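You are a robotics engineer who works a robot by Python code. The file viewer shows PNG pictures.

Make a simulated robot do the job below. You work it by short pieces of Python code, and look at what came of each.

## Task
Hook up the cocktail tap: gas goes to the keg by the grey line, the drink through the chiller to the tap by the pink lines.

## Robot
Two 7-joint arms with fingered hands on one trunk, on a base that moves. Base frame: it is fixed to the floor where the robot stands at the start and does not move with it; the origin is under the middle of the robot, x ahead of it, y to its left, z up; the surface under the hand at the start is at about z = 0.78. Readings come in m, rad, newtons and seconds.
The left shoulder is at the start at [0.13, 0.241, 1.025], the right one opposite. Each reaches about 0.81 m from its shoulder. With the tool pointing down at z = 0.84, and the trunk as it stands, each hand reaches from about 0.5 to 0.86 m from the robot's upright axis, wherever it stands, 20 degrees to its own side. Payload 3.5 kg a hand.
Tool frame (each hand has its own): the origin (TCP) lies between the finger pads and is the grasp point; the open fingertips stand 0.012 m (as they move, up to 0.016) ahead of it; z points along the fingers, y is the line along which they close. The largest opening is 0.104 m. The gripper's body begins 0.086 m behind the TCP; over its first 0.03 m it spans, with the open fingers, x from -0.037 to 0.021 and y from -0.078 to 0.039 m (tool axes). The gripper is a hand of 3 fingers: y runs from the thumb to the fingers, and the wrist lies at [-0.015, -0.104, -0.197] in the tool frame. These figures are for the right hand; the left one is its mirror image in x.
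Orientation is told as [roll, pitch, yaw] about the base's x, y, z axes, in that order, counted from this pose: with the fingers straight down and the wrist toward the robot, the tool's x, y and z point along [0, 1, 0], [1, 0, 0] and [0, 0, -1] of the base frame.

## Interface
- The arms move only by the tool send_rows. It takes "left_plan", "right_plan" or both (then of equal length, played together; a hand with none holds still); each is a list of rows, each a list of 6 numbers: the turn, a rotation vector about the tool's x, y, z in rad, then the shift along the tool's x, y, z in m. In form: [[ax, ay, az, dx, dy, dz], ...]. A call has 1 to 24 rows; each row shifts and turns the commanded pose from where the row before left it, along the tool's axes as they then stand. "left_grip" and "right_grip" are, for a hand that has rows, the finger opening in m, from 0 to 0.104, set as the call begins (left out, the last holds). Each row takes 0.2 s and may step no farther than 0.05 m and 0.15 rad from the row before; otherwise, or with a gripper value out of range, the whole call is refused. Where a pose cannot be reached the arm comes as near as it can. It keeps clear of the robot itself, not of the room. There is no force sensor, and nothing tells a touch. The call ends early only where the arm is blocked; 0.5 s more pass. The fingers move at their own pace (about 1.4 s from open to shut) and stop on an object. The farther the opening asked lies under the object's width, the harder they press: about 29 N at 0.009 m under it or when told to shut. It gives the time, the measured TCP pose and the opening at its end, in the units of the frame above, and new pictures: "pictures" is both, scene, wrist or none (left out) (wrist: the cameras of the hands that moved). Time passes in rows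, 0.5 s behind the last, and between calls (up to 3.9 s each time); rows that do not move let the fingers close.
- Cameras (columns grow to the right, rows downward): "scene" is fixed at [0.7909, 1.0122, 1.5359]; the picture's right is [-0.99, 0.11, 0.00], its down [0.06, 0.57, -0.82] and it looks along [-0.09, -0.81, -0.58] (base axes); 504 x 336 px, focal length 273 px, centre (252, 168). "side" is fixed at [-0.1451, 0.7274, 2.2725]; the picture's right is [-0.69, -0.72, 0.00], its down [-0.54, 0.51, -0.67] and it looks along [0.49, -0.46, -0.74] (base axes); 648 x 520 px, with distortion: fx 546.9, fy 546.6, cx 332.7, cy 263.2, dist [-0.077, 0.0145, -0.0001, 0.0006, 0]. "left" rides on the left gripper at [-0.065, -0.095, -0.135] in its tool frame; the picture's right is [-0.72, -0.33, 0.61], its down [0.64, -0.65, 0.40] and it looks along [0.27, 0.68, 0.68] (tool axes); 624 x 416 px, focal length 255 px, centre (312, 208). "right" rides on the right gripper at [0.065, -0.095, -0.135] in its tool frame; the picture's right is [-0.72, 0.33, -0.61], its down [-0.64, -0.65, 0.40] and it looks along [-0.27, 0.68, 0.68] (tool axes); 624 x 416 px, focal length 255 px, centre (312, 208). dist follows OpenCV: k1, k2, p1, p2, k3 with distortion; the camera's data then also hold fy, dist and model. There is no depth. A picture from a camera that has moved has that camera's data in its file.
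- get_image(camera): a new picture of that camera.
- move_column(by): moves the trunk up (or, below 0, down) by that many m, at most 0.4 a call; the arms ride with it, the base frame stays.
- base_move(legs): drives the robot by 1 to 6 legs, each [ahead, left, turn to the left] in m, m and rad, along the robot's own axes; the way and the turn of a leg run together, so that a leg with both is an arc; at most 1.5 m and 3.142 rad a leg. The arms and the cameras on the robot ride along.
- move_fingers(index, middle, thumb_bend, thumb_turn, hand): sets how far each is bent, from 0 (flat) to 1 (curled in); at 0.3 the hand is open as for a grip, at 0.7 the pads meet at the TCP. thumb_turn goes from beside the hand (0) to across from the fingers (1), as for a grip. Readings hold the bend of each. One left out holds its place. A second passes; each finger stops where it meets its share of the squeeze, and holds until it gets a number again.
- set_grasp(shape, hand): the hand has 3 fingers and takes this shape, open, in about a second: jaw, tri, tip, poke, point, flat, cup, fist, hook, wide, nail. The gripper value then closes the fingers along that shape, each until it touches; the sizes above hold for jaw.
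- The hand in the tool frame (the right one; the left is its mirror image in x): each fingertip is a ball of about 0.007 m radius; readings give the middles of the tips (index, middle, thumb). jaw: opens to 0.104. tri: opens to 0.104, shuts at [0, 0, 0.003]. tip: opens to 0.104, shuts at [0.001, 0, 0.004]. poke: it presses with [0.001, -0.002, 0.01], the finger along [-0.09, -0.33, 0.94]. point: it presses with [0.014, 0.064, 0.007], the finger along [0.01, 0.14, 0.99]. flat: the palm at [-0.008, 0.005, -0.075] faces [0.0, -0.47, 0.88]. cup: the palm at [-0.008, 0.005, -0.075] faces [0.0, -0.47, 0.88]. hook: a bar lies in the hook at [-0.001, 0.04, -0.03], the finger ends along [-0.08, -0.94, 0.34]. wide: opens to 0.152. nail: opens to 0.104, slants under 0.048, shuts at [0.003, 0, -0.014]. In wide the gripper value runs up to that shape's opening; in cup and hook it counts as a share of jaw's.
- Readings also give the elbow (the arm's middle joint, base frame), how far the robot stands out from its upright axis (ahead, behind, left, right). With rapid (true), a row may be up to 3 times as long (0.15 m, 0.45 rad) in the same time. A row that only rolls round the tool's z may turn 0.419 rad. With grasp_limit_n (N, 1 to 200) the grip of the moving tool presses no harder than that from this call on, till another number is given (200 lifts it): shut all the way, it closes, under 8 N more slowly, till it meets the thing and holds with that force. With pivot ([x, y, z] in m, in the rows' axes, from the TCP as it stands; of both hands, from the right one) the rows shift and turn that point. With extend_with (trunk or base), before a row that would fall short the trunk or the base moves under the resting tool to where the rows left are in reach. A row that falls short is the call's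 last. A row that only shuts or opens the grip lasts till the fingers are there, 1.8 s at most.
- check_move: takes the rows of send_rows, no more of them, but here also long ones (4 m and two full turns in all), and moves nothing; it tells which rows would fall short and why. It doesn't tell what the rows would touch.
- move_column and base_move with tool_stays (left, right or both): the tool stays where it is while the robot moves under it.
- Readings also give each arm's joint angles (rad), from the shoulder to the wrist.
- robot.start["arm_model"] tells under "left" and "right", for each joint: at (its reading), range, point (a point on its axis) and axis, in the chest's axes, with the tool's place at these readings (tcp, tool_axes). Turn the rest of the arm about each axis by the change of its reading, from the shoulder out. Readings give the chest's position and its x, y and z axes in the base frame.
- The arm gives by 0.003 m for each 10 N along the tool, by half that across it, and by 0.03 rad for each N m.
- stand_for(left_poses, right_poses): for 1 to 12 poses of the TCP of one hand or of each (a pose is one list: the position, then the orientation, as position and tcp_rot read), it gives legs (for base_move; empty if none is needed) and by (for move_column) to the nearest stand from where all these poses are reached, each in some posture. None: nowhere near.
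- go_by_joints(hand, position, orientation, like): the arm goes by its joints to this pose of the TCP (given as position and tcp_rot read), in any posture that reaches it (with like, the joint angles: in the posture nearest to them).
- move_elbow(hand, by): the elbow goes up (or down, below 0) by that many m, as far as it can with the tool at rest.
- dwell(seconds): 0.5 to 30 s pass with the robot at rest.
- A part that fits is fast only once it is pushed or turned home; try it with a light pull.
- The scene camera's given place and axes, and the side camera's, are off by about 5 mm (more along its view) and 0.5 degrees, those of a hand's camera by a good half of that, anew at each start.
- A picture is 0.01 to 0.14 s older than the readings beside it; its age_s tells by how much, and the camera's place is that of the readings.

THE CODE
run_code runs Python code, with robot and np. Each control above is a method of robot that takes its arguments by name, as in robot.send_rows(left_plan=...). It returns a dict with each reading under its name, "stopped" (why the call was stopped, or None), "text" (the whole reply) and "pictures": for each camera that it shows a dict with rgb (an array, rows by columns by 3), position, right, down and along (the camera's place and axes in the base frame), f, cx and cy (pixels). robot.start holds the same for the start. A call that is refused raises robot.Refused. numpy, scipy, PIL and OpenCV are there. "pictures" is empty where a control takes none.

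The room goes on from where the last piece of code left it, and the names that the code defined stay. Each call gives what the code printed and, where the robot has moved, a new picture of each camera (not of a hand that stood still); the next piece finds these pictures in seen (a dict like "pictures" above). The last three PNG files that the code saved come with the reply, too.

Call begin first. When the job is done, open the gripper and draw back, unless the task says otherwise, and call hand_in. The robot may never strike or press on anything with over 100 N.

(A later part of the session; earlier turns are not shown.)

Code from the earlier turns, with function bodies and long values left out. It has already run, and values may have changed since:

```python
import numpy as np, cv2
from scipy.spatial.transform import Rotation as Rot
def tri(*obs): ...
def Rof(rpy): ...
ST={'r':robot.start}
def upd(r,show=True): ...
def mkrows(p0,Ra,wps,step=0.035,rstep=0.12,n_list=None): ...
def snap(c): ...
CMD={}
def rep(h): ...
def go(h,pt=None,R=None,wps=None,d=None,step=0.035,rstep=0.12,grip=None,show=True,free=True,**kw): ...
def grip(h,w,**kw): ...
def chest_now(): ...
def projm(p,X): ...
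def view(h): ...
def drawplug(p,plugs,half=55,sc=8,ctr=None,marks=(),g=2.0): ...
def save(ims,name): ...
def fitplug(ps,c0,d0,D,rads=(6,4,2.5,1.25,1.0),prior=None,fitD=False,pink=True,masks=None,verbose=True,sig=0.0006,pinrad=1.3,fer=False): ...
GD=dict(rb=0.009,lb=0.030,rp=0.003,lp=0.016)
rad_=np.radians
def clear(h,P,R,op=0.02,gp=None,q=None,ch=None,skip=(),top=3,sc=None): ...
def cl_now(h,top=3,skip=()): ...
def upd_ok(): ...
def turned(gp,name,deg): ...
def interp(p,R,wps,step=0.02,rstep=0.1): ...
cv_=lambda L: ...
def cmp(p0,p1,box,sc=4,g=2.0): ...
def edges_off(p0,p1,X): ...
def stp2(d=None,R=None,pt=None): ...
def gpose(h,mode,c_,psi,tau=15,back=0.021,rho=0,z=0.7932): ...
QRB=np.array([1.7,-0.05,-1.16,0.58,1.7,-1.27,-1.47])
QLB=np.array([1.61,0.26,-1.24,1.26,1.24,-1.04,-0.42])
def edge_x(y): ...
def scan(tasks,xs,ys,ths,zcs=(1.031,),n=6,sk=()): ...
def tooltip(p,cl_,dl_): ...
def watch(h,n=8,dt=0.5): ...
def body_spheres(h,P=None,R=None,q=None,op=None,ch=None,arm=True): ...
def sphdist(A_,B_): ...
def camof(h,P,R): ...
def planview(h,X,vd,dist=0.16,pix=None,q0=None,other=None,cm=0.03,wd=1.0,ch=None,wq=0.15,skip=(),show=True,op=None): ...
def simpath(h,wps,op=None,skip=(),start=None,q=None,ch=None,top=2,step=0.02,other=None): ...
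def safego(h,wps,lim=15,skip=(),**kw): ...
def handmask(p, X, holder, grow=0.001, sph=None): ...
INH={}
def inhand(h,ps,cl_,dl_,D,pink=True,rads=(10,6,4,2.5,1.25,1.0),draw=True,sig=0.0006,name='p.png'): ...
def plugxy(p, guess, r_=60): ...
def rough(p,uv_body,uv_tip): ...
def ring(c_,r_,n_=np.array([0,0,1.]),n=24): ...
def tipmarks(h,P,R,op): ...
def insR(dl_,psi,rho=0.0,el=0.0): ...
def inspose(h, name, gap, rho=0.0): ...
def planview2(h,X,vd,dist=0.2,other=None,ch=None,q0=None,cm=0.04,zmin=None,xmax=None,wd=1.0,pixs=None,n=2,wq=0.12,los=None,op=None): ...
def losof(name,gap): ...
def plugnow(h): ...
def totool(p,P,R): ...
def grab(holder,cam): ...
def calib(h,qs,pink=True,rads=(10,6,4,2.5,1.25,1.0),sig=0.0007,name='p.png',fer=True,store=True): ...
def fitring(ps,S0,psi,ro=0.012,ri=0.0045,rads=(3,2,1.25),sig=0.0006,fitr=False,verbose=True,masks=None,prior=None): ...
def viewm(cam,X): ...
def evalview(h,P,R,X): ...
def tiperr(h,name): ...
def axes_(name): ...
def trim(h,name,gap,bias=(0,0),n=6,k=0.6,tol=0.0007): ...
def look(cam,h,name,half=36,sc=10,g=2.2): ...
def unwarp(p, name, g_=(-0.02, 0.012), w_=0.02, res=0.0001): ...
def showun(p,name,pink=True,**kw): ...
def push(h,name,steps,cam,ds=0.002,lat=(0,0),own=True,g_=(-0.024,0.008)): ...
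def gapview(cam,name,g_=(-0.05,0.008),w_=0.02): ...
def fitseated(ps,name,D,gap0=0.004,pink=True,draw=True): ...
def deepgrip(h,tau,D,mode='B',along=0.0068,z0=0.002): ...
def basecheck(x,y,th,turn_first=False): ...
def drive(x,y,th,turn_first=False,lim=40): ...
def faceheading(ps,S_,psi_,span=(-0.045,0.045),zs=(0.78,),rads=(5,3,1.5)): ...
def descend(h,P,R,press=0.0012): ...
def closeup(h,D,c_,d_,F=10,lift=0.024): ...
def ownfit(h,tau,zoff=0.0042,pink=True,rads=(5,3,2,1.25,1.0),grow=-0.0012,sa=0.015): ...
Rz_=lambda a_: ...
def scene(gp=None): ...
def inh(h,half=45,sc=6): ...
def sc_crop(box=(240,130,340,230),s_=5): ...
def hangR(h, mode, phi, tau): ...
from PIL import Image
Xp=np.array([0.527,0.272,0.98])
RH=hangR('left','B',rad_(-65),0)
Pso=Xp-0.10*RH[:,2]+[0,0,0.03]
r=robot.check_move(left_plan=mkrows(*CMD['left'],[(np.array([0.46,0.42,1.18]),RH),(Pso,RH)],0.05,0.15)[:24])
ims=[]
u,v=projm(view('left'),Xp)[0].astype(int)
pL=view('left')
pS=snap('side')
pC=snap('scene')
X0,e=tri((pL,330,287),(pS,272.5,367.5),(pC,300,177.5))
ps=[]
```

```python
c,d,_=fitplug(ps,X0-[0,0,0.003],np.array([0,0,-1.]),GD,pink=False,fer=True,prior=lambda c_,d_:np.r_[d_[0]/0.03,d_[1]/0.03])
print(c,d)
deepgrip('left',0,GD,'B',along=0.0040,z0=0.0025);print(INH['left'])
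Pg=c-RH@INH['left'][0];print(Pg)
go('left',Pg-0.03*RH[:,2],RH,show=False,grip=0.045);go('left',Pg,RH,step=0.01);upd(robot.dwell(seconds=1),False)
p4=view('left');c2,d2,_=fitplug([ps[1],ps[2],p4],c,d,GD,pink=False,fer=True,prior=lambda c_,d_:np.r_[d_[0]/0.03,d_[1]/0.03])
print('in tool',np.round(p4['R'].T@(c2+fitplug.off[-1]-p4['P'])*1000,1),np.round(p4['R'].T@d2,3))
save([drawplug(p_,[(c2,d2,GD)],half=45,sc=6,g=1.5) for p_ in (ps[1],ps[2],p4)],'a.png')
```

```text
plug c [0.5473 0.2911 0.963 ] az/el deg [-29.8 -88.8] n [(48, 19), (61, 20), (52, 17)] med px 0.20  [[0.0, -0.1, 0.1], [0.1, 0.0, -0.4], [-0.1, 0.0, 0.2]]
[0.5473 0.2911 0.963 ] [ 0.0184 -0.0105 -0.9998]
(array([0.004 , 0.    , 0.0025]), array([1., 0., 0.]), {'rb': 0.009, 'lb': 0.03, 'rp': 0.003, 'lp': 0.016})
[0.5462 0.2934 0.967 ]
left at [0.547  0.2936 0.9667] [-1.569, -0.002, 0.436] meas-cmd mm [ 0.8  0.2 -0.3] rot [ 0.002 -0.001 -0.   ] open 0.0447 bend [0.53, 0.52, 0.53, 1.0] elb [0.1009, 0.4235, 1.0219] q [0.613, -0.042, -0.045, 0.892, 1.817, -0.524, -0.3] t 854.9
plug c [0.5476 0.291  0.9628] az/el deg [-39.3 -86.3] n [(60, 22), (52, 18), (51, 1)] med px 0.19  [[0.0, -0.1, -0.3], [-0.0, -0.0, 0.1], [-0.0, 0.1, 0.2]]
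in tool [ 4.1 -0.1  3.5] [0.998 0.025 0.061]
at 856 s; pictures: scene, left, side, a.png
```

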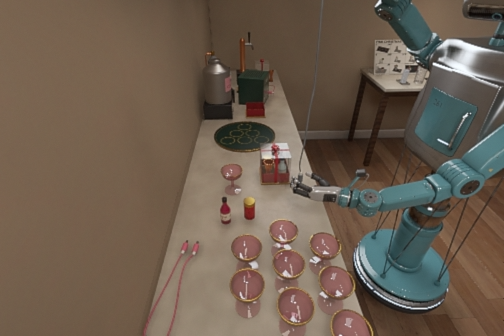

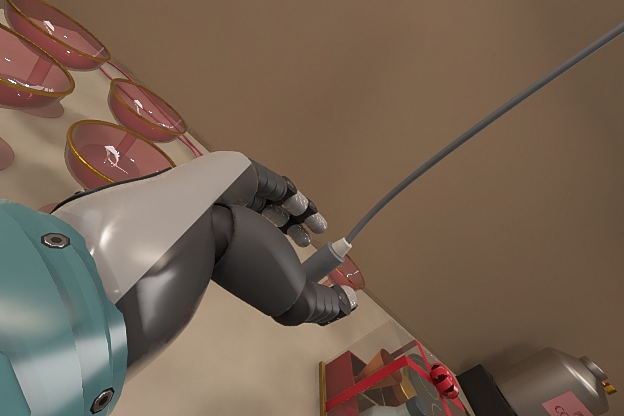

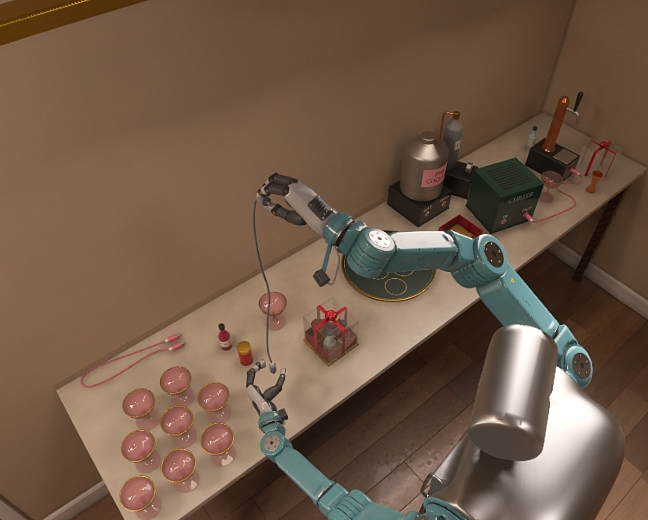

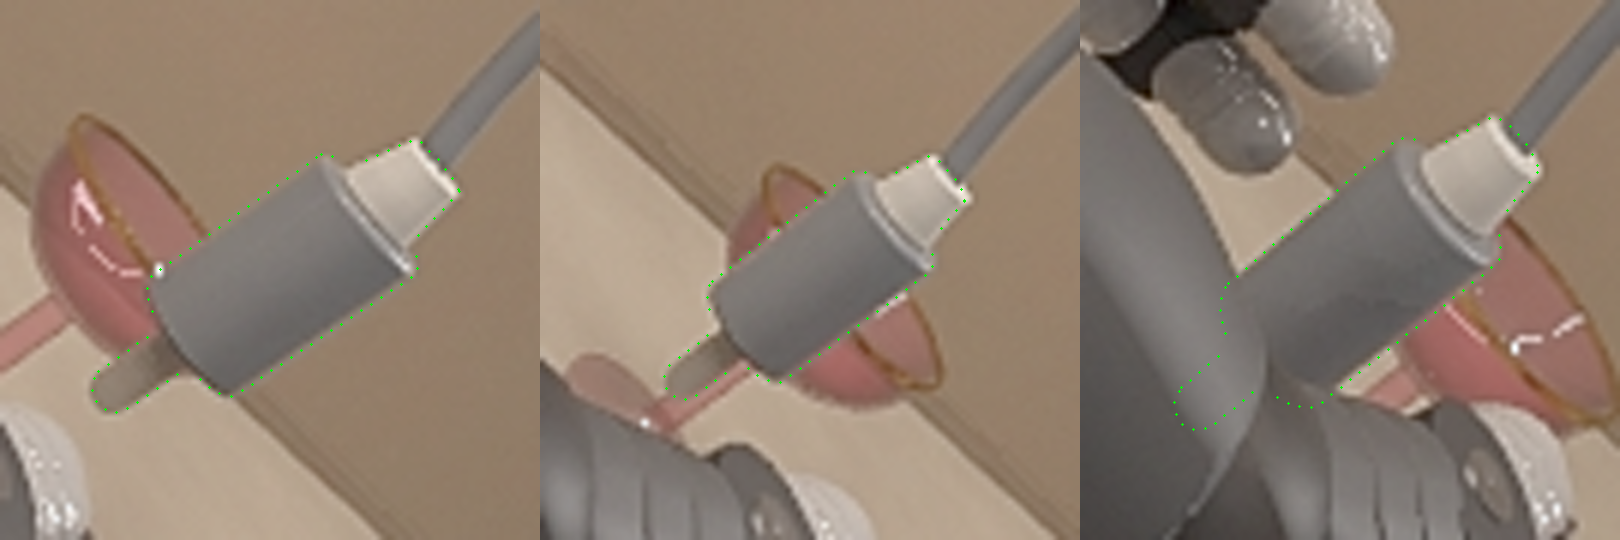

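```python
go('left',d=0.0012*RH[:,2],show=False,free=False,grip=0.028);upd(robot.dwell(seconds=0.8),False)
p4=view('left');print(ST['r']['left_fingertips'])
cl_=p4['R'].T@(c2-p4['P']);print(np.round(cl_*1000,1))
grip('left',0.0,grasp_limit_n=10);upd(robot.dwell(seconds=0.8),False)
INH['left']=(np.array([cl_[0],0,cl_[2]]),np.array([1.,0,0.02]),GD)
im=ownfit('left',0,zoff=cl_[2],pink=False,sa=0.04)
save([drawplug(p4,[(c2,d2,GD)],half=45,sc=8,g=1.5),im],'a.png');rep('left');rep('right')
```

```text
[[-0.0062, 0.0207, 0.0031], [0.0115, 0.0216, 0.0045], [0.0003, -0.0212, 0.0027]]
[ 5.  -0.6  2.7]
left at [0.5471 0.2933 0.9674] [-1.569, -0.003, 0.435] meas-cmd mm [0.1 0.9 0.5] rot [ 0.002 -0.002 -0.001] open 0.0148 bend [0.66, 0.66, 0.62, 1.0] elb [0.1, 0.4265, 1.0198] q [0.618, -0.028, -0.08, 0.885, 1.862, -0.508, -0.314] t 858.6
  tips [[-0.0057, 0.0124, 0.0044], [0.011, 0.0131, 0.0046], [0.0004, -0.0178, 0.0028]]
plug c [ 0.0036 -0.0021  0.0026] az/el deg [-5.9  1.5] n [(29, 0)] med px 0.20  
in hand c [ 3.6 -2.1  2.6] d [ 0.994 -0.103  0.026] tip [34.5 -5.3  3.4]
left at [0.5471 0.2933 0.9674] [-1.569, -0.003, 0.435] meas-cmd mm [0.1 0.9 0.5] rot [ 0.002 -0.002 -0.001] open 0.0136 bend [0.67, 0.66, 0.64, 1.0] elb [0.1, 0.4265, 1.0198] q [0.618, -0.028, -0.08, 0.885, 1.862, -0.508, -0.314] t 859.5
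right at [0.4995 0.2799 1.5999] [-0.006, -1.197, 0.206] meas-cmd mm [-0.4 -0.  -0. ] rot [-0.002  0.002  0.001] open 0.0112 bend [0.66, 0.7, 0.65, 1.0] elb [0.1956, -0.0147, 1.4498] q [2.283, 0.012, -1.401, 1.07, 0.433, -1.038, 1.236] t 859.5
at 860 s; pictures: scene, left, side, a.png
```

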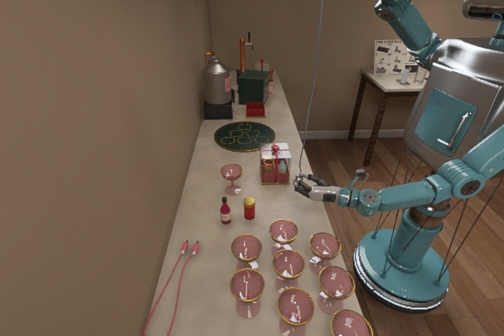

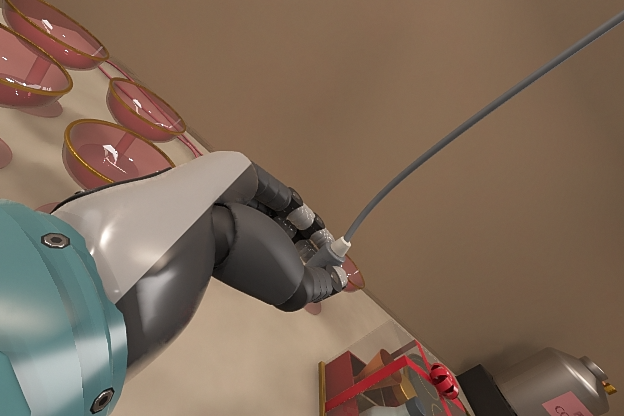

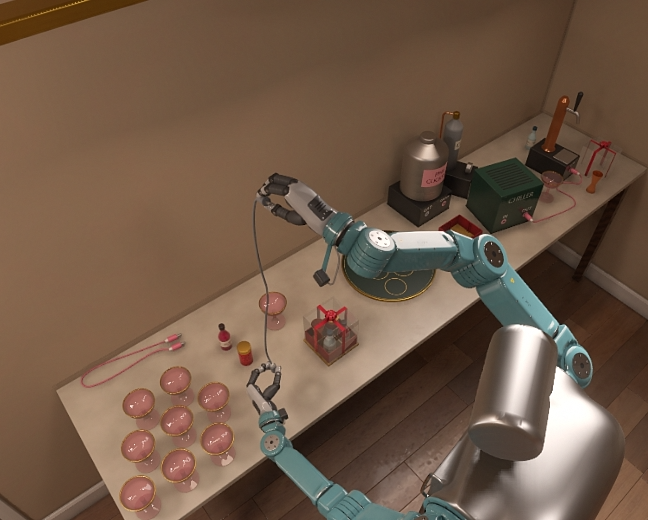

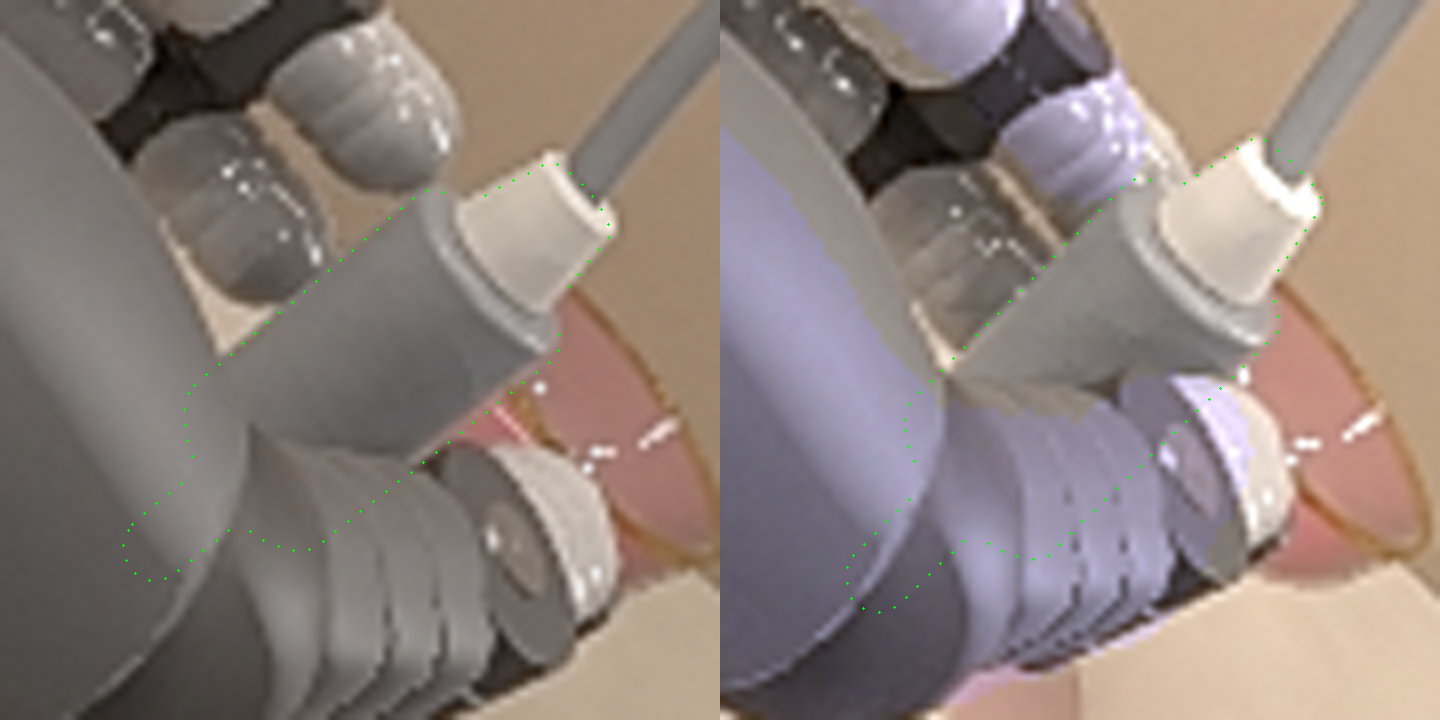

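```python
go('left',d=[-0.02,0.03,0.08])
pR=view('right');save([inh('right',half=60,sc=6),inh('left',half=60,sc=6)],'a.png');Image.fromarray(pR['rgb']).resize((1248,832),Image.LANCZOS).save('b.png');print(ST['r']['right_fingertips'],INH['right'])
```

```text
left at [0.5249 0.3239 1.0481] [-1.567, -0.004, 0.435] meas-cmd mm [-2.1  1.5  1.2] rot [ 0.004 -0.002 -0.001] open 0.0136 bend [0.67, 0.66, 0.64, 1.0] elb [0.0743, 0.5224, 1.0228] q [0.578, 0.323, -0.45, 1.36, 1.536, -0.253, 0.524] t 860.7
[[0.0061, 0.0135, 0.0024], [-0.0113, 0.007, 0.002], [-0.0014, -0.0137, 0.0033]] (array([-0.0004, -0.0009,  0.0034]), array([0.9998, 0.0205, 0.0046]), {'rb': 0.009, 'lb': 0.03, 'rp': 0.003, 'lp': 0.016})
at 862 s; pictures: scene, left, side, a.png, b.png
```

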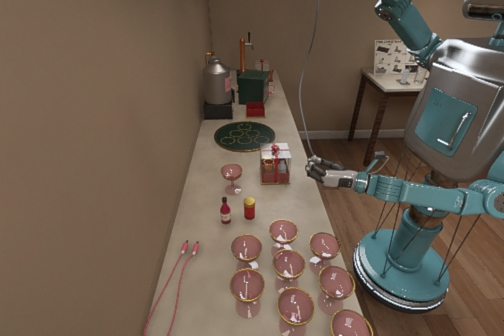

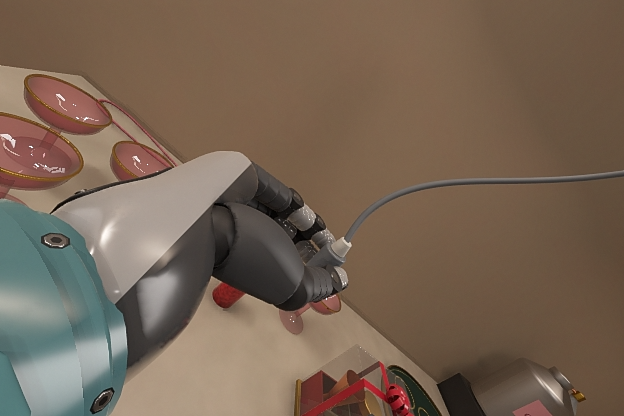

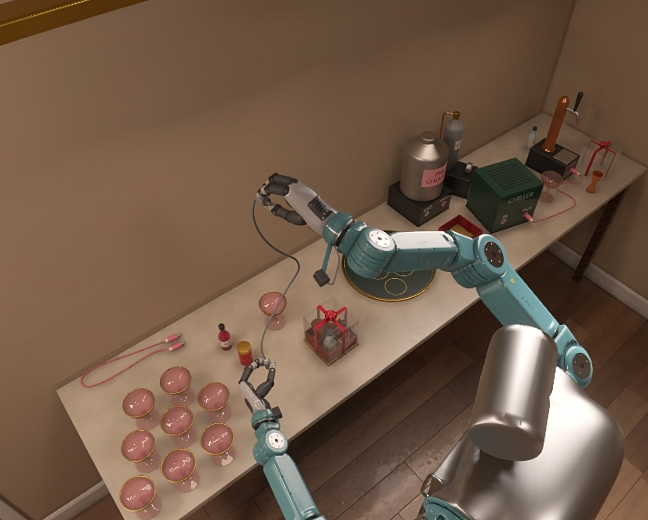

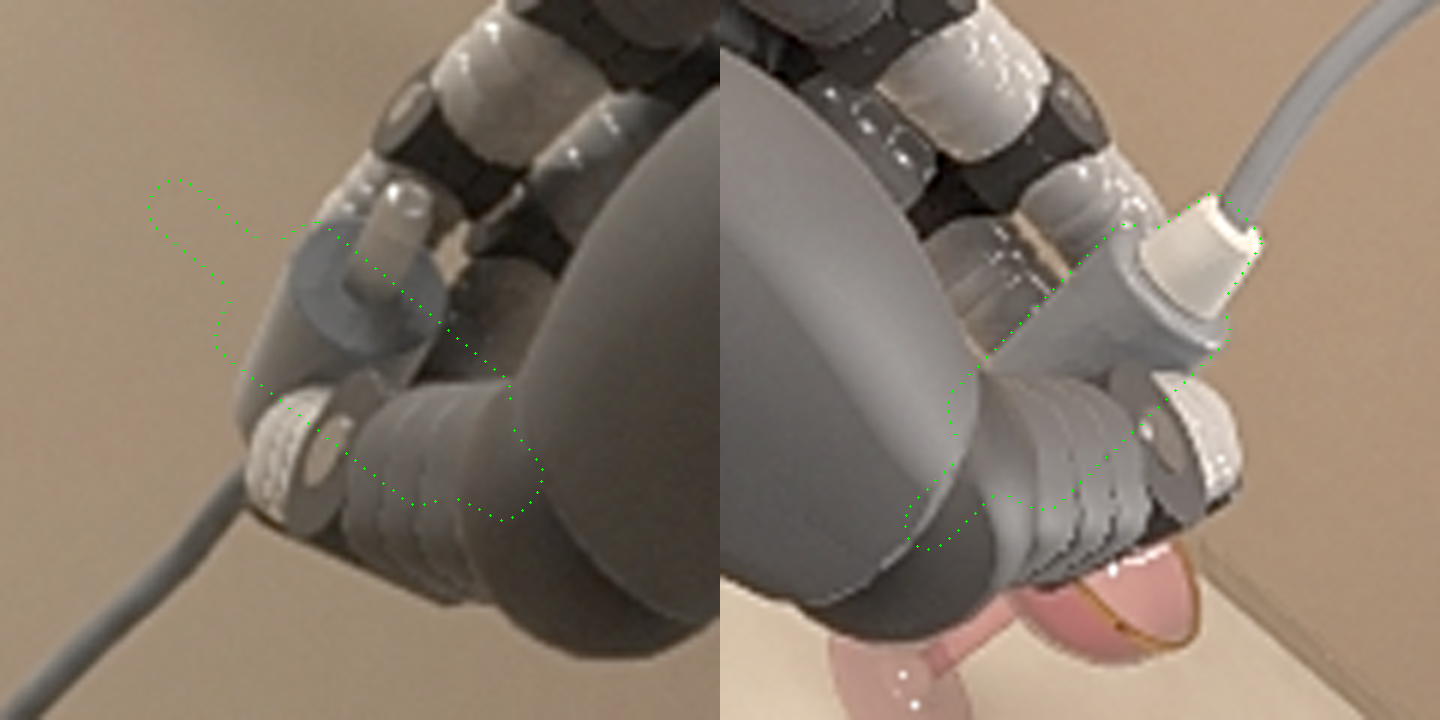

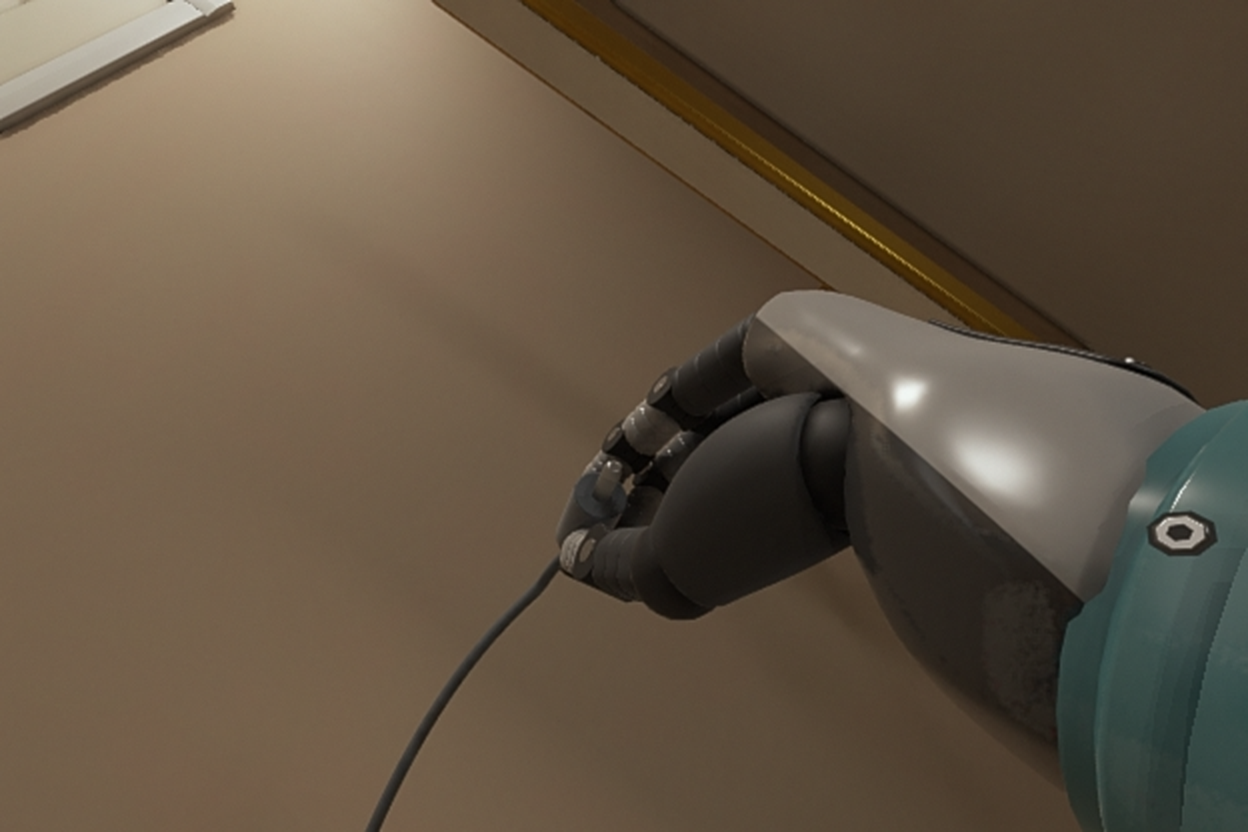

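```python
keep=INH['right']
for mode in 'BA':
  for tau in (0,5,10,15):
    out=[]
    for rho in (-20,0,15,30,45,60):
        deepgrip('right',tau,GD,mode,along=0.004,z0=0.0015)
        P,R=inspose('right','kGAS',-0.012,rho)
        c_=clear('right',P,R,0.014,top=3)
        out.append((rho,[x for x in c_ if x[2] not in('middle','index','thumb')][:1] or c_[:1],c_[0][0]))
    print(mode,tau,out)
INH['right']=keep
```

```text
B 0 [(-20, [(-5.4, 'keg', 'palm')], -5.4), (0, [(-17.8, 'keg', 'wrist')], -17.8), (15, [(-32.1, 'keg', 'wrist')], -32.1), (30, [(-16.1, 'keg', 'wrist')], -16.1), (45, [(21.8, 'keg', 'wrist')], 1.9), (60, [(1.5, 'kegstand', 'middle')], 1.5)]
B 5 [(-20, [(-8.4, 'chiller', 'wrist')], -8.4), (0, [(-5.6, 'keg', 'flange')], -5.6), (15, [(-14.8, 'keg', 'wrist')], -14.8), (30, [(-0.7, 'keg', 'wrist')], -0.7), (45, [(3.7, 'kegstand', 'middle')], 3.7), (60, [(3.7, 'kegstand', 'middle')], 3.7)]
B 10 [(-20, [(-12.8, 'chiller', 'wrist')], -12.8), (0, [(6.6, 'keg', 'flange')], 4.6), (15, [(2.6, 'keg', 'wrist')], 2.6), (30, [(14.7, 'keg', 'wrist')], 4.6), (45, [(4.6, 'kegstand', 'middle')], 4.6), (60, [(4.6, 'kegstand', 'middle')], 4.6)]
B 15 [(-20, [(-17.3, 'chiller', 'wrist')], -17.3), (0, [(19.0, 'keg', 'flange')], 4.6), (15, [(19.8, 'keg', 'wrist')], 4.6), (30, [(30.2, 'keg', 'wrist')], 4.6), (45, [(4.6, 'kegstand', 'middle')], 4.6), (60, [(4.6, 'kegstand', 'middle')], 4.6)]
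A 0 [(-20, [(2.3, 'kegstand', 'index')], 2.3), (0, [(3.6, 'kegstand', 'index')], 3.6), (15, [(4.4, 'kegstand', 'index')], 4.4), (30, [(4.9, 'kegstand', 'index')], 4.9), (45, [(5.3, 'kegstand', 'index')], 5.3), (60, [(-4.2, 'tray', 'wrist')], -4.2)]
A 5 [(-20, [(14.6, 'keg', 'camera')], 7.2), (0, [(7.3, 'kegstand', 'index')], 7.3), (15, [(7.4, 'kegstand', 'index')], 7.4), (30, [(7.7, 'kegstand', 'index')], 7.7), (45, [(7.7, 'kegstand', 'index')], 7.7), (60, [(-5.3, 'tray', 'wrist')], -5.3)]
A 10 [(-20, [(9.3, 'kegstand', 'index')], 9.3), (0, [(9.3, 'kegstand', 'index')], 9.3), (15, [(9.3, 'kegstand', 'index')], 9.3), (30, [(9.3, 'kegstand', 'index')], 9.3), (45, [(9.3, 'kegstand', 'index')], 9.3), (60, [(-7.1, 'tray', 'wrist')], -7.1)]
A 15 [(-20, [(9.4, 'kegstand', 'index')], 9.4), (0, [(9.4, 'kegstand', 'index')], 9.4), (15, [(9.4, 'kegstand', 'index')], 9.4), (30, [(9.4, 'kegstand', 'index')], 9.4), (45, [(9.4, 'kegstand', 'index')], 9.4), (60, [(-9.6, 'tray', 'wrist')], -9.6)]
at 862 s; pictures: none, as the robot has not moved
```

```python
keep=INH['right'];print(QRB,QLB)
for tau,rho in((12,35),(12,45),(15,5)):
    deepgrip('right',tau,GD,'B',along=0.004,z0=0.001)
    P,R=inspose('right','kGAS',-0.012,rho);P2,R2=inspose('right','kGAS',0.06,rho)
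    print(tau,rho,clear('right',P,R,0.014,top=4))
    o=scan([('right',P,R,np.array(QRB)),('right',P2+[0,0,0.05],R2,np.array(QRB))],(-0.05,0.02,0.08),(-0.9,-0.8,-0.7,-0.6,-0.5,-0.4),(-0.2,0,0.2,0.4,0.6),(1.1,1.2),n=6)
INH['right']=keep
```

```text
[ 1.7  -0.05 -1.16  0.58  1.7  -1.27 -1.47] [ 1.61  0.26 -1.24  1.26  1.24 -1.04 -0.42]
12 35 [(4.5, 'kegstand', 'middle'), (29.1, 'keg', 'wrist'), (31.5, 'table', 'index'), (39.0, 'redbox', 'index')]
(0.8, (0.02, -0.4, 0.6, 1.2), [[1.03, 1.21, -1.11, 1.23, 1.35, -1.16, -1.01], [0.92, 1.46, -1.03, 1.71, 1.35, -1.21, -0.75]])
(0.71, (0.02, -0.4, 0.4, 1.2), [[1.26, 0.84, -1.25, 0.98, 1.28, -1.22, -1.1], [1.33, 1.11, -1.36, 1.54, 1.3, -1.29, -0.78]])
(0.7, (0.02, -0.5, 0.6, 1.2), [[1.19, 1.02, -1.26, 1.22, 1.27, -1.22, -0.81], [1.27, 1.22, -1.34, 1.69, 1.27, -1.31, -0.53]])
(0.69, (0.08, -0.4, 0.2, 1.2), [[1.31, 0.67, -1.36, 1.12, 1.23, -1.25, -0.97], [1.42, 0.9, -1.48, 1.63, 1.27, -1.32, -0.67]])
(0.68, (0.02, -0.5, 0.4, 1.2), [[1.32, 0.63, -1.3, 0.9, 1.22, -1.25, -0.95], [1.43, 0.87, -1.47, 1.47, 1.28, -1.32, -0.6]])
(0.68, (0.08, -0.4, 0.4, 1.2), [[1.18, 1.04, -1.28, 1.39, 1.25, -1.21, -0.85], [1.25, 1.25, -1.33, 1.83, 1.25, -1.3, -0.61]])
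12 45 [(4.5, 'kegstand', 'middle'), (30.1, 'table', 'index'), (34.0, 'keg', 'thumb'), (39.1, 'redbox', 'index')]
(0.64, (0.02, -0.4, 0.6, 1.2), [[1.15, 1.14, -1.28, 1.21, 1.21, -1.26, -0.91], [1.17, 1.37, -1.29, 1.7, 1.22, -1.37, -0.66]])
(0.61, (0.02, -0.4, 0.4, 1.2), [[1.31, 0.75, -1.35, 0.92, 1.17, -1.29, -1.03], [1.43, 1.02, -1.51, 1.5, 1.22, -1.4, -0.71]])
(0.59, (0.08, -0.4, 0.2, 1.2), [[1.36, 0.58, -1.46, 1.05, 1.14, -1.33, -0.9], [1.51, 0.8, -1.62, 1.58, 1.22, -1.42, -0.6]])
(0.58, (0.02, -0.5, 0.4, 1.2), [[1.36, 0.5, -1.37, 0.75, 1.13, -1.33, -0.94], [1.51, 0.76, -1.61, 1.39, 1.25, -1.42, -0.56]])
(0.58, (0.02, -0.5, 0.6, 1.2), [[1.28, 0.92, -1.39, 1.14, 1.19, -1.32, -0.76], [1.41, 1.12, -1.52, 1.63, 1.23, -1.43, -0.48]])
(0.58, (0.08, -0.5, 0.2, 1.2), [[1.38, 0.31, -1.48, 0.86, 1.12, -1.36, -0.83], [1.56, 0.52, -1.69, 1.44, 1.26, -1.43, -0.46]])
15 5 [(4.5, 'kegstand', 'middle'), (18.6, 'keg', 'flange'), (37.3, 'table', 'index'), (39.6, 'redbox', 'index')]
(0.95, (0.02, -0.6, 0.4, 1.2), [[1.08, 0.63, -0.89, 1.03, 1.34, -1.0, -1.06], [1.1, 0.88, -1.05, 1.57, 1.3, -0.99, -0.64]])
(0.9, (0.02, -0.5, 0.4, 1.2), [[0.96, 0.82, -0.76, 1.08, 1.46, -1.05, -1.24], [0.91, 1.1, -0.86, 1.61, 1.47, -0.98, -0.88]])
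(0.89, (-0.05, -0.7, 0.6, 1.1), [[1.39, 0.81, -0.99, 1.09, 1.42, -1.1, -0.86], [1.48, 1.0, -1.14, 1.55, 1.41, -1.11, -0.51]])
(0.87, (0.02, -0.7, 0.6, 1.2), [[1.02, 0.75, -0.9, 1.18, 1.25, -0.94, -0.79], [1.08, 0.95, -1.06, 1.65, 1.17, -0.97, -0.38]])
(0.87, (0.02, -0.6, 0.2, 1.1), [[1.47, 0.49, -1.13, 1.12, 1.43, -1.12, -0.9], [1.56, 0.68, -1.24, 1.58, 1.43, -1.13, -0.55]])
(0.86, (-0.05, -0.6, 0.6, 1.1), [[1.25, 1.04, -0.88, 1.2, 1.54, -1.12, -1.0], [1.3, 1.26, -0.97, 1.65, 1.56, -1.1, -0.69]])
at 862 s; pictures: none, as the robot has not moved
```

```python
RLc=Rof([0,-0.6,-0.3]);RRc=Rof([0,-0.7,0.3])
wl=[(np.array([0.47,0.38,1.20]),Rot.from_rotvec(RH[:,1]*-0.6).as_matrix()@RH),(np.array([0.42,0.42,1.36]),RLc)]
print(wl[0][1][:,2])
ok=safego('left',wl,lim=40)
ok=safego('right',[(np.array([0.42,0.10,1.40]),RRc)],lim=40)
save([inh('right',half=60,sc=6),inh('left',half=60,sc=6)],'a.png')
```

```text
[ 0.3488 -0.748   0.5646]
 seg 0 ikerr 0.0002 margin 0.51 q [ 0.42  0.11 -0.05  1.64  1.97 -0.38  0.3 ] [(149.0, 'glasses', 'flange'), (218.1, 'table', 'wrist')] other 363
 seg 1 ikerr 0.0003 margin 0.56 q [ 1.5   0.8  -0.63  1.93  1.03 -1.34  0.53] [(219.0, 'glasses', 'wrist'), (281.8, 'table', 'wrist')] other 141
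left at [0.4225 0.4195 1.362 ] [-0.001, -0.6, -0.295] meas-cmd mm [ 2.5 -0.5  2. ] rot [-0.001  0.     0.004] open 0.0114 bend [0.67, 0.66, 0.64, 1.0] elb [0.1214, 0.6506, 1.2684] q [1.552, 0.827, -0.695, 1.918, 1.052, -1.311, 0.555] t 868.9
 seg 0 ikerr 0.0000 margin 0.48 q [ 2.11  0.78 -1.31  2.03  0.93 -1.29  1.14] [(469.0, 'gift', 'thumb'), (484.1, 'wall', 'middle')] other 139
right at [0.4177 0.1002 1.4006] [0.0, -0.701, 0.299] meas-cmd mm [-2.3  0.2  0.6] rot [ 0.    -0.001 -0.001] open 0.0112 bend [0.66, 0.7, 0.65, 1.0] elb [0.1786, -0.2296, 1.3815] q [2.149, 0.782, -1.351, 2.035, 0.944, -1.278, 1.155] t 871.9
at 872 s; pictures: scene, right, left, side, a.png
```

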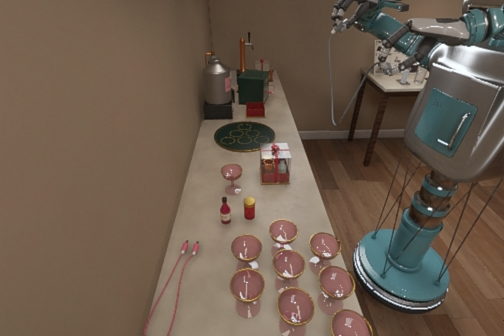

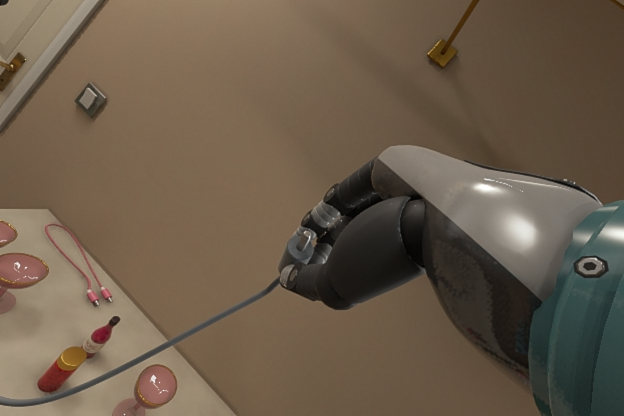

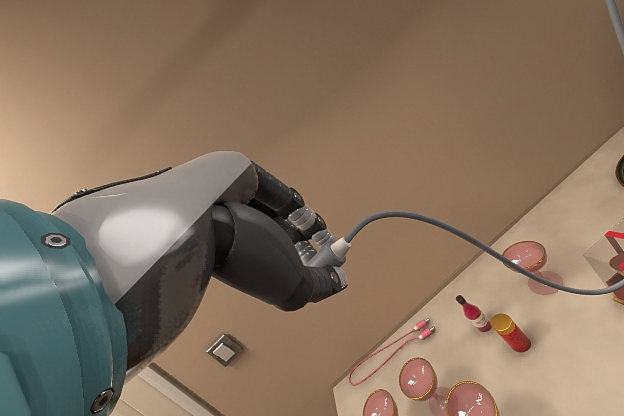

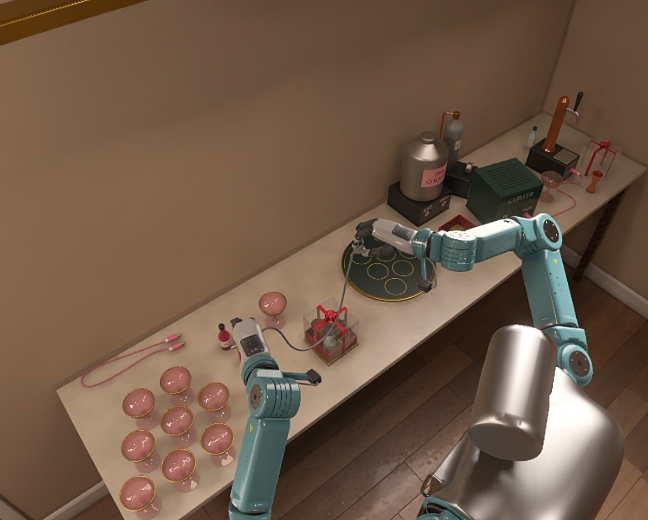

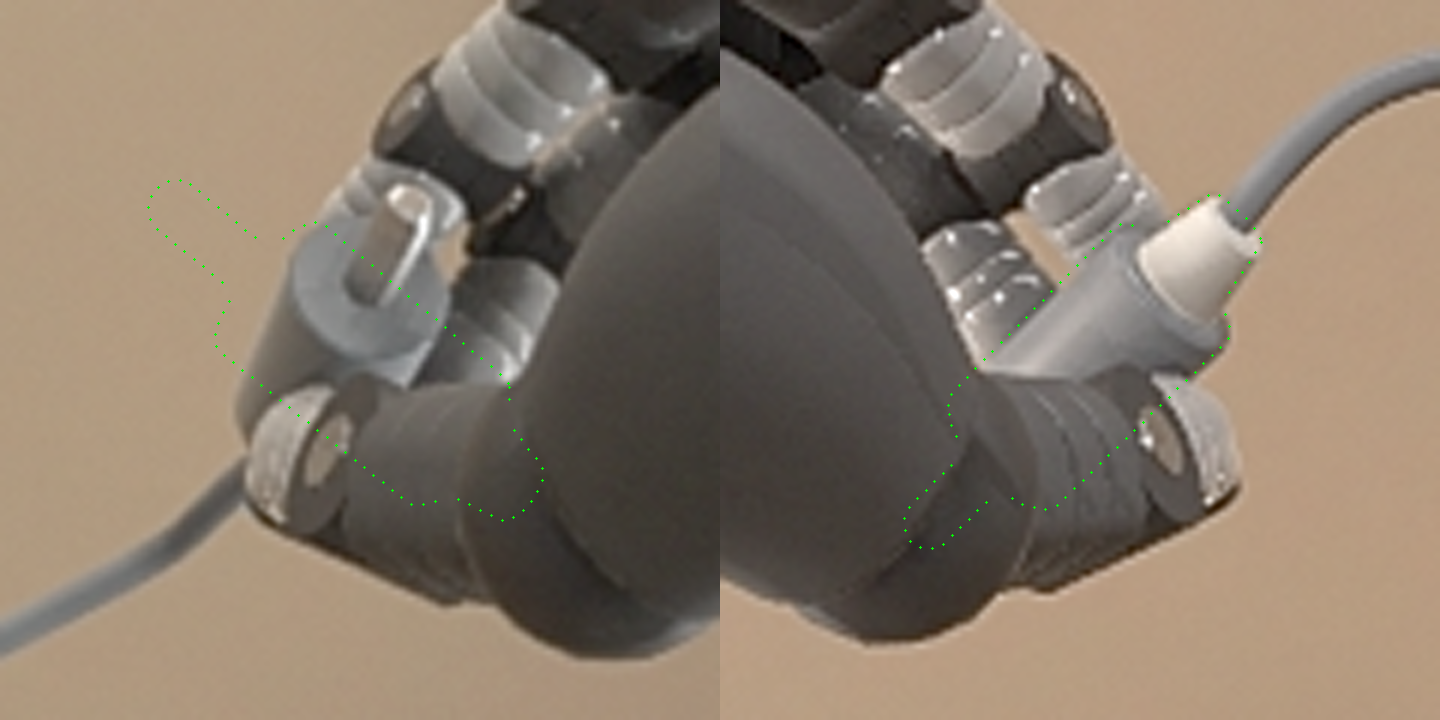

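```python
drive(-0.10,-0.55,0.079);drive(0.01,-0.55,0.28)
print(ST['r']['robot x, y, heading'],chest_now());rep('left');rep('right')
save([inh('right',half=60,sc=6),inh('left',half=60,sc=6)],'a.png')
```

```text
base path [(424, 'chiller'), (427, 'gift'), (439, 'keg')]
t 876.9 stopped None base [-0.0916, -0.5547, 0.101] trunk [-0.362, 0.392]
  left [0.4354, -0.3051, 1.3622] [-0.003, -0.603, -0.273] open 0.0117 elb [0.1322, -0.0805, 1.2654] q [1.552, 0.827, -0.693, 1.918, 1.056, -1.311, 0.555]
  right [0.4394, -0.6241, 1.4014] [-0.001, -0.701, 0.316] open 0.0112 elb [0.2037, -0.9588, 1.3821] q [2.149, 0.78, -1.351, 2.033, 0.944, -1.279, 1.155]
base path [(357, 'chiller'), (362, 'keg'), (372, 'wall')]
t 879.0 stopped None base [0.0119, -0.5538, 0.275] trunk [-0.362, 0.392]
  left [0.4852, -0.2096, 1.362] [-0.004, -0.603, -0.095] open 0.0118 elb [0.1471, -0.0426, 1.2652] q [1.552, 0.829, -0.691, 1.918, 1.056, -1.309, 0.555]
  right [0.5449, -0.5231, 1.4024] [-0.003, -0.701, 0.494] open 0.0112 elb [0.3708, -0.8938, 1.385] q [2.149, 0.778, -1.351, 2.033, 0.944, -1.281, 1.155]
[0.0119, -0.5538, 0.275] (array([ 0.039 , -0.5401,  1.2676]), array([[ 0.9589, -0.2724,  0.0795],
       [ 0.2714,  0.9622,  0.0234],
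       [-0.0829, -0.0008,  0.9966]]))
left at [ 0.4852 -0.2096  1.362 ] [-0.004, -0.603, -0.095] meas-cmd mm [0. 0. 0.] rot [0. 0. 0.] open 0.0118 bend [0.66, 0.67, 0.64, 1.0] elb [0.1471, -0.0426, 1.2652] q [1.552, 0.829, -0.691, 1.918, 1.056, -1.309, 0.555] t 879.0
right at [ 0.5449 -0.5231  1.4024] [-0.003, -0.701, 0.494] meas-cmd mm [0. 0. 0.] rot [0. 0. 0.] open 0.0112 bend [0.66, 0.7, 0.65, 1.0] elb [0.3708, -0.8938, 1.385] q [2.149, 0.778, -1.351, 2.033, 0.944, -1.281, 1.155] t 879.0
at 880 s; pictures: scene, right, left, side, a.png
```

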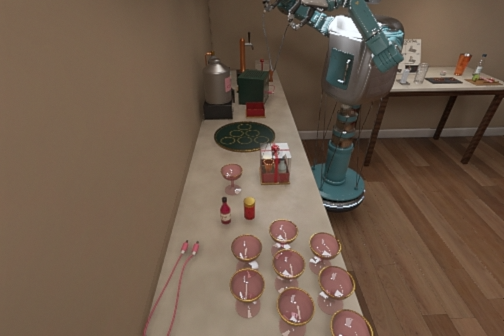

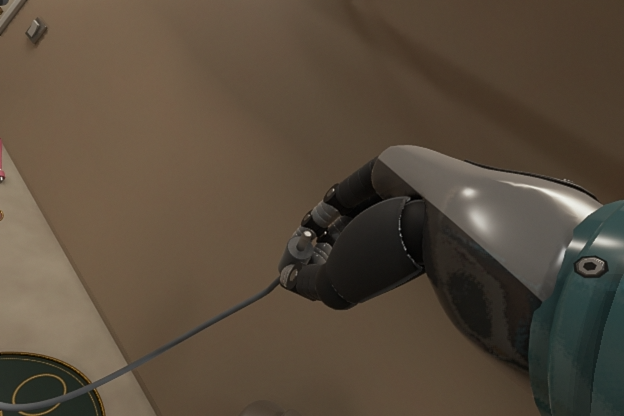

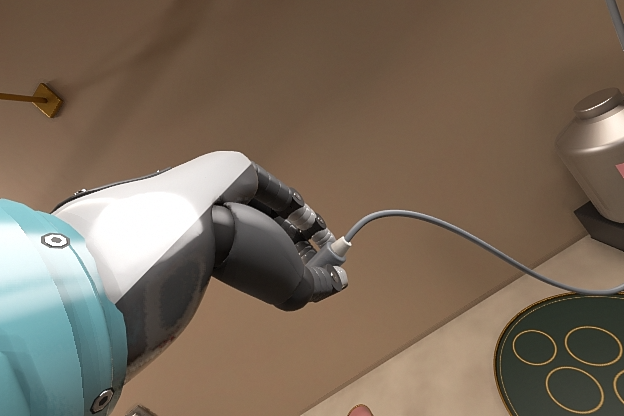

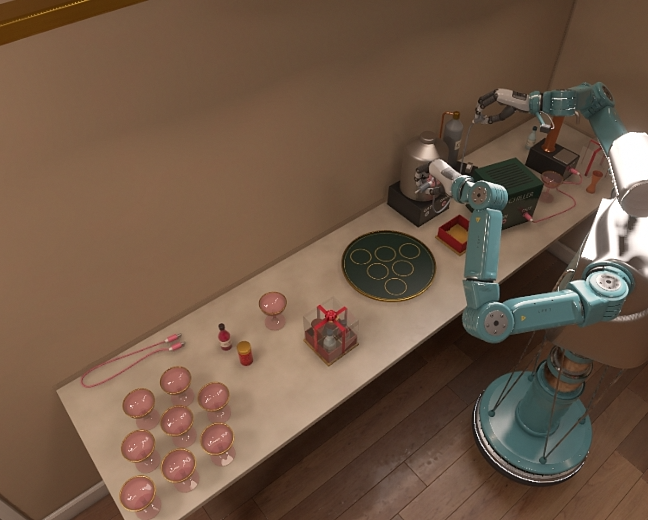

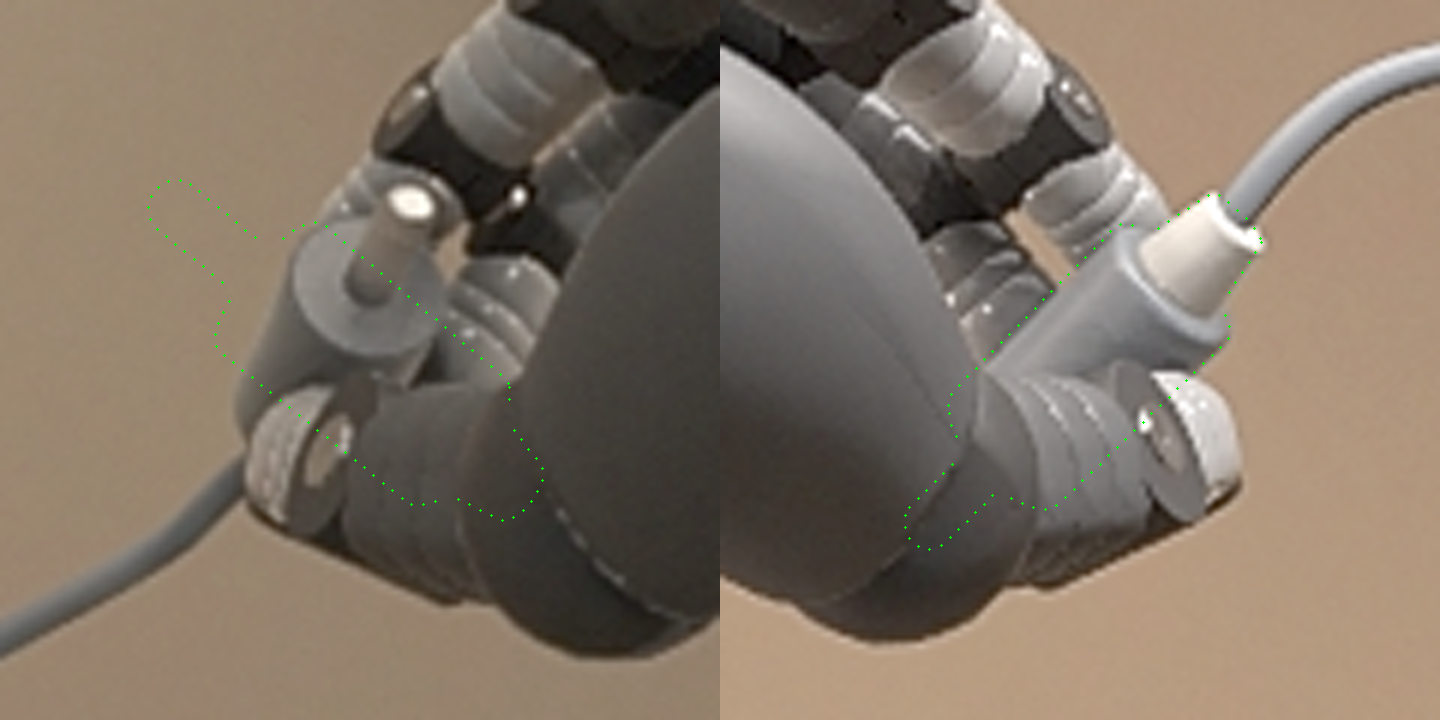

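```python
def hangx(h,phi,roll):
    # fingers horizontal along phi; roll=0: x horizontal (wrist below), roll>0 raises +x
    R=Rof([0,-np.pi/2,0]);return Rot.from_euler('z',phi).as_matrix()@Rot.from_euler('x',roll).as_matrix()@R
print(np.round(hangx('left',0,0.7),2))
PLh=np.array([0.56,-0.30,1.58])
for phi in(-0.3,0,0.3):
  for roll in(0.5,0.9,1.3):
    print(phi,roll,end='');simpath('left',[(PLh,hangx('left',phi,roll))])
for phi in (50,65,80):
  for tau in (12,):
    R=hangR('right','B',rad_(phi),rad_(tau));print(phi,np.round(R[:,2],2),end='');simpath('right',[(np.array([0.5,-0.5,1.2]),Rof([0,-1.0,0.6])),(np.array([0.56,-0.33,0.96]),R)])
```

```text
[[ 0.    0.    1.  ]
 [ 0.76 -0.64  0.  ]
 [ 0.64  0.76 -0.  ]]
-0.3 0.5 seg 0 ikerr 0.0006 margin 0.59 q [ 1.63  0.48 -0.66  1.44  1.56 -0.34 -0.73] [(389.5, 'wall', 'thumb'), (412.2, 'gift', 'elbow')] other 222
-0.3 0.9 seg 0 ikerr 0.0002 margin 0.59 q [ 1.67  0.37 -0.46  1.25  1.79 -0.75 -1.41] [(388.5, 'wall', 'thumb'), (416.0, 'gift', 'elbow')] other 214
-0.3 1.3 seg 0 ikerr 0.0002 margin 0.60 q [ 1.82  0.33 -0.48  1.03  1.84 -1.05 -1.8 ] [(388.0, 'wall', 'thumb'), (429.5, 'gift', 'elbow')] other 204
0 0.5 seg 0 ikerr 0.0000 margin 0.58 q [ 1.67  0.49 -0.75  1.63  0.44 -0.49  0.25] [(389.6, 'wall', 'index'), (416.6, 'gift', 'elbow')] other 208
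0 0.9 seg 0 ikerr 0.0003 margin 0.59 q [ 1.83  0.57 -0.89  1.51  1.18 -0.44 -0.6 ] [(389.5, 'wall', 'index'), (437.3, 'gift', 'elbow')] other 204
0 1.3 seg 0 ikerr 0.0001 margin 0.60 q [ 1.86  0.48 -0.75  1.35  1.5  -0.77 -1.31] [(389.5, 'wall', 'index'), (442.1, 'gift', 'elbow')] other 195
0.3 0.5 seg 0 ikerr 0.0000 margin 0.57 q [ 1.75  0.43 -0.89  1.7   0.05 -0.85  0.49] [(386.5, 'wall', 'index'), (430.0, 'gift', 'elbow')] other 168
0.3 0.9 seg 0 ikerr 0.0000 margin 0.59 q [ 1.87  0.51 -0.95  1.63  0.51 -0.73 -0.06] [(385.7, 'wall', 'index'), (441.7, 'gift', 'elbow')] other 185
0.3 1.3 seg 0 ikerr 0.0001 margin 0.60 q [ 1.99  0.51 -0.98  1.51  0.97 -0.8  -0.71] [(385.6, 'wall', 'index'), (442.6, 'gift', 'elbow')] other 178
50 [ 0.63  0.75 -0.21] seg 0 ikerr 0.0001 margin 0.03 q [ 1.52  0.86 -1.64  2.48 -0.28 -1.3   1.63] [(209.7, 'chiller', 'elbow'), (303.8, 'keg', 'middle')] other 253
 seg 1 ikerr 0.0003 margin 0.00 q [ 0.7  -0.03 -1.21  1.24 -0.85 -1.17  3.  ] [(131.4, 'chiller', 'elbow'), (146.4, 'tray', 'middle'), (157.0, 'table', 'wrist')] other 288
65 [ 0.41  0.89 -0.21] seg 0 ikerr 0.0001 margin 0.03 q [ 1.52  0.86 -1.64  2.48 -0.28 -1.3   1.63] [(209.7, 'chiller', 'elbow'), (303.8, 'keg', 'middle')] other 253
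 seg 1 ikerr 0.0001 margin 0.00 q [ 0.75  0.15 -1.27  1.37 -0.75 -0.91  3.  ] [(130.0, 'chiller', 'elbow'), (146.4, 'tray', 'middle'), (156.5, 'table', 'wrist')] other 288
80 [ 0.17  0.96 -0.21] seg 0 ikerr 0.0001 margin 0.03 q [ 1.52  0.86 -1.64  2.48 -0.28 -1.3   1.63] [(209.7, 'chiller', 'elbow'), (303.8, 'keg', 'middle')] other 253
 seg 1 ikerr 0.0001 margin 0.03 q [ 0.77  0.26 -1.23  1.37 -0.72 -0.54  2.98] [(128.6, 'chiller', 'elbow'), (146.4, 'tray', 'middle'), (207.5, 'redbox', 'flange')] other 287
at 880 s; pictures: none, as the robot has not moved
```

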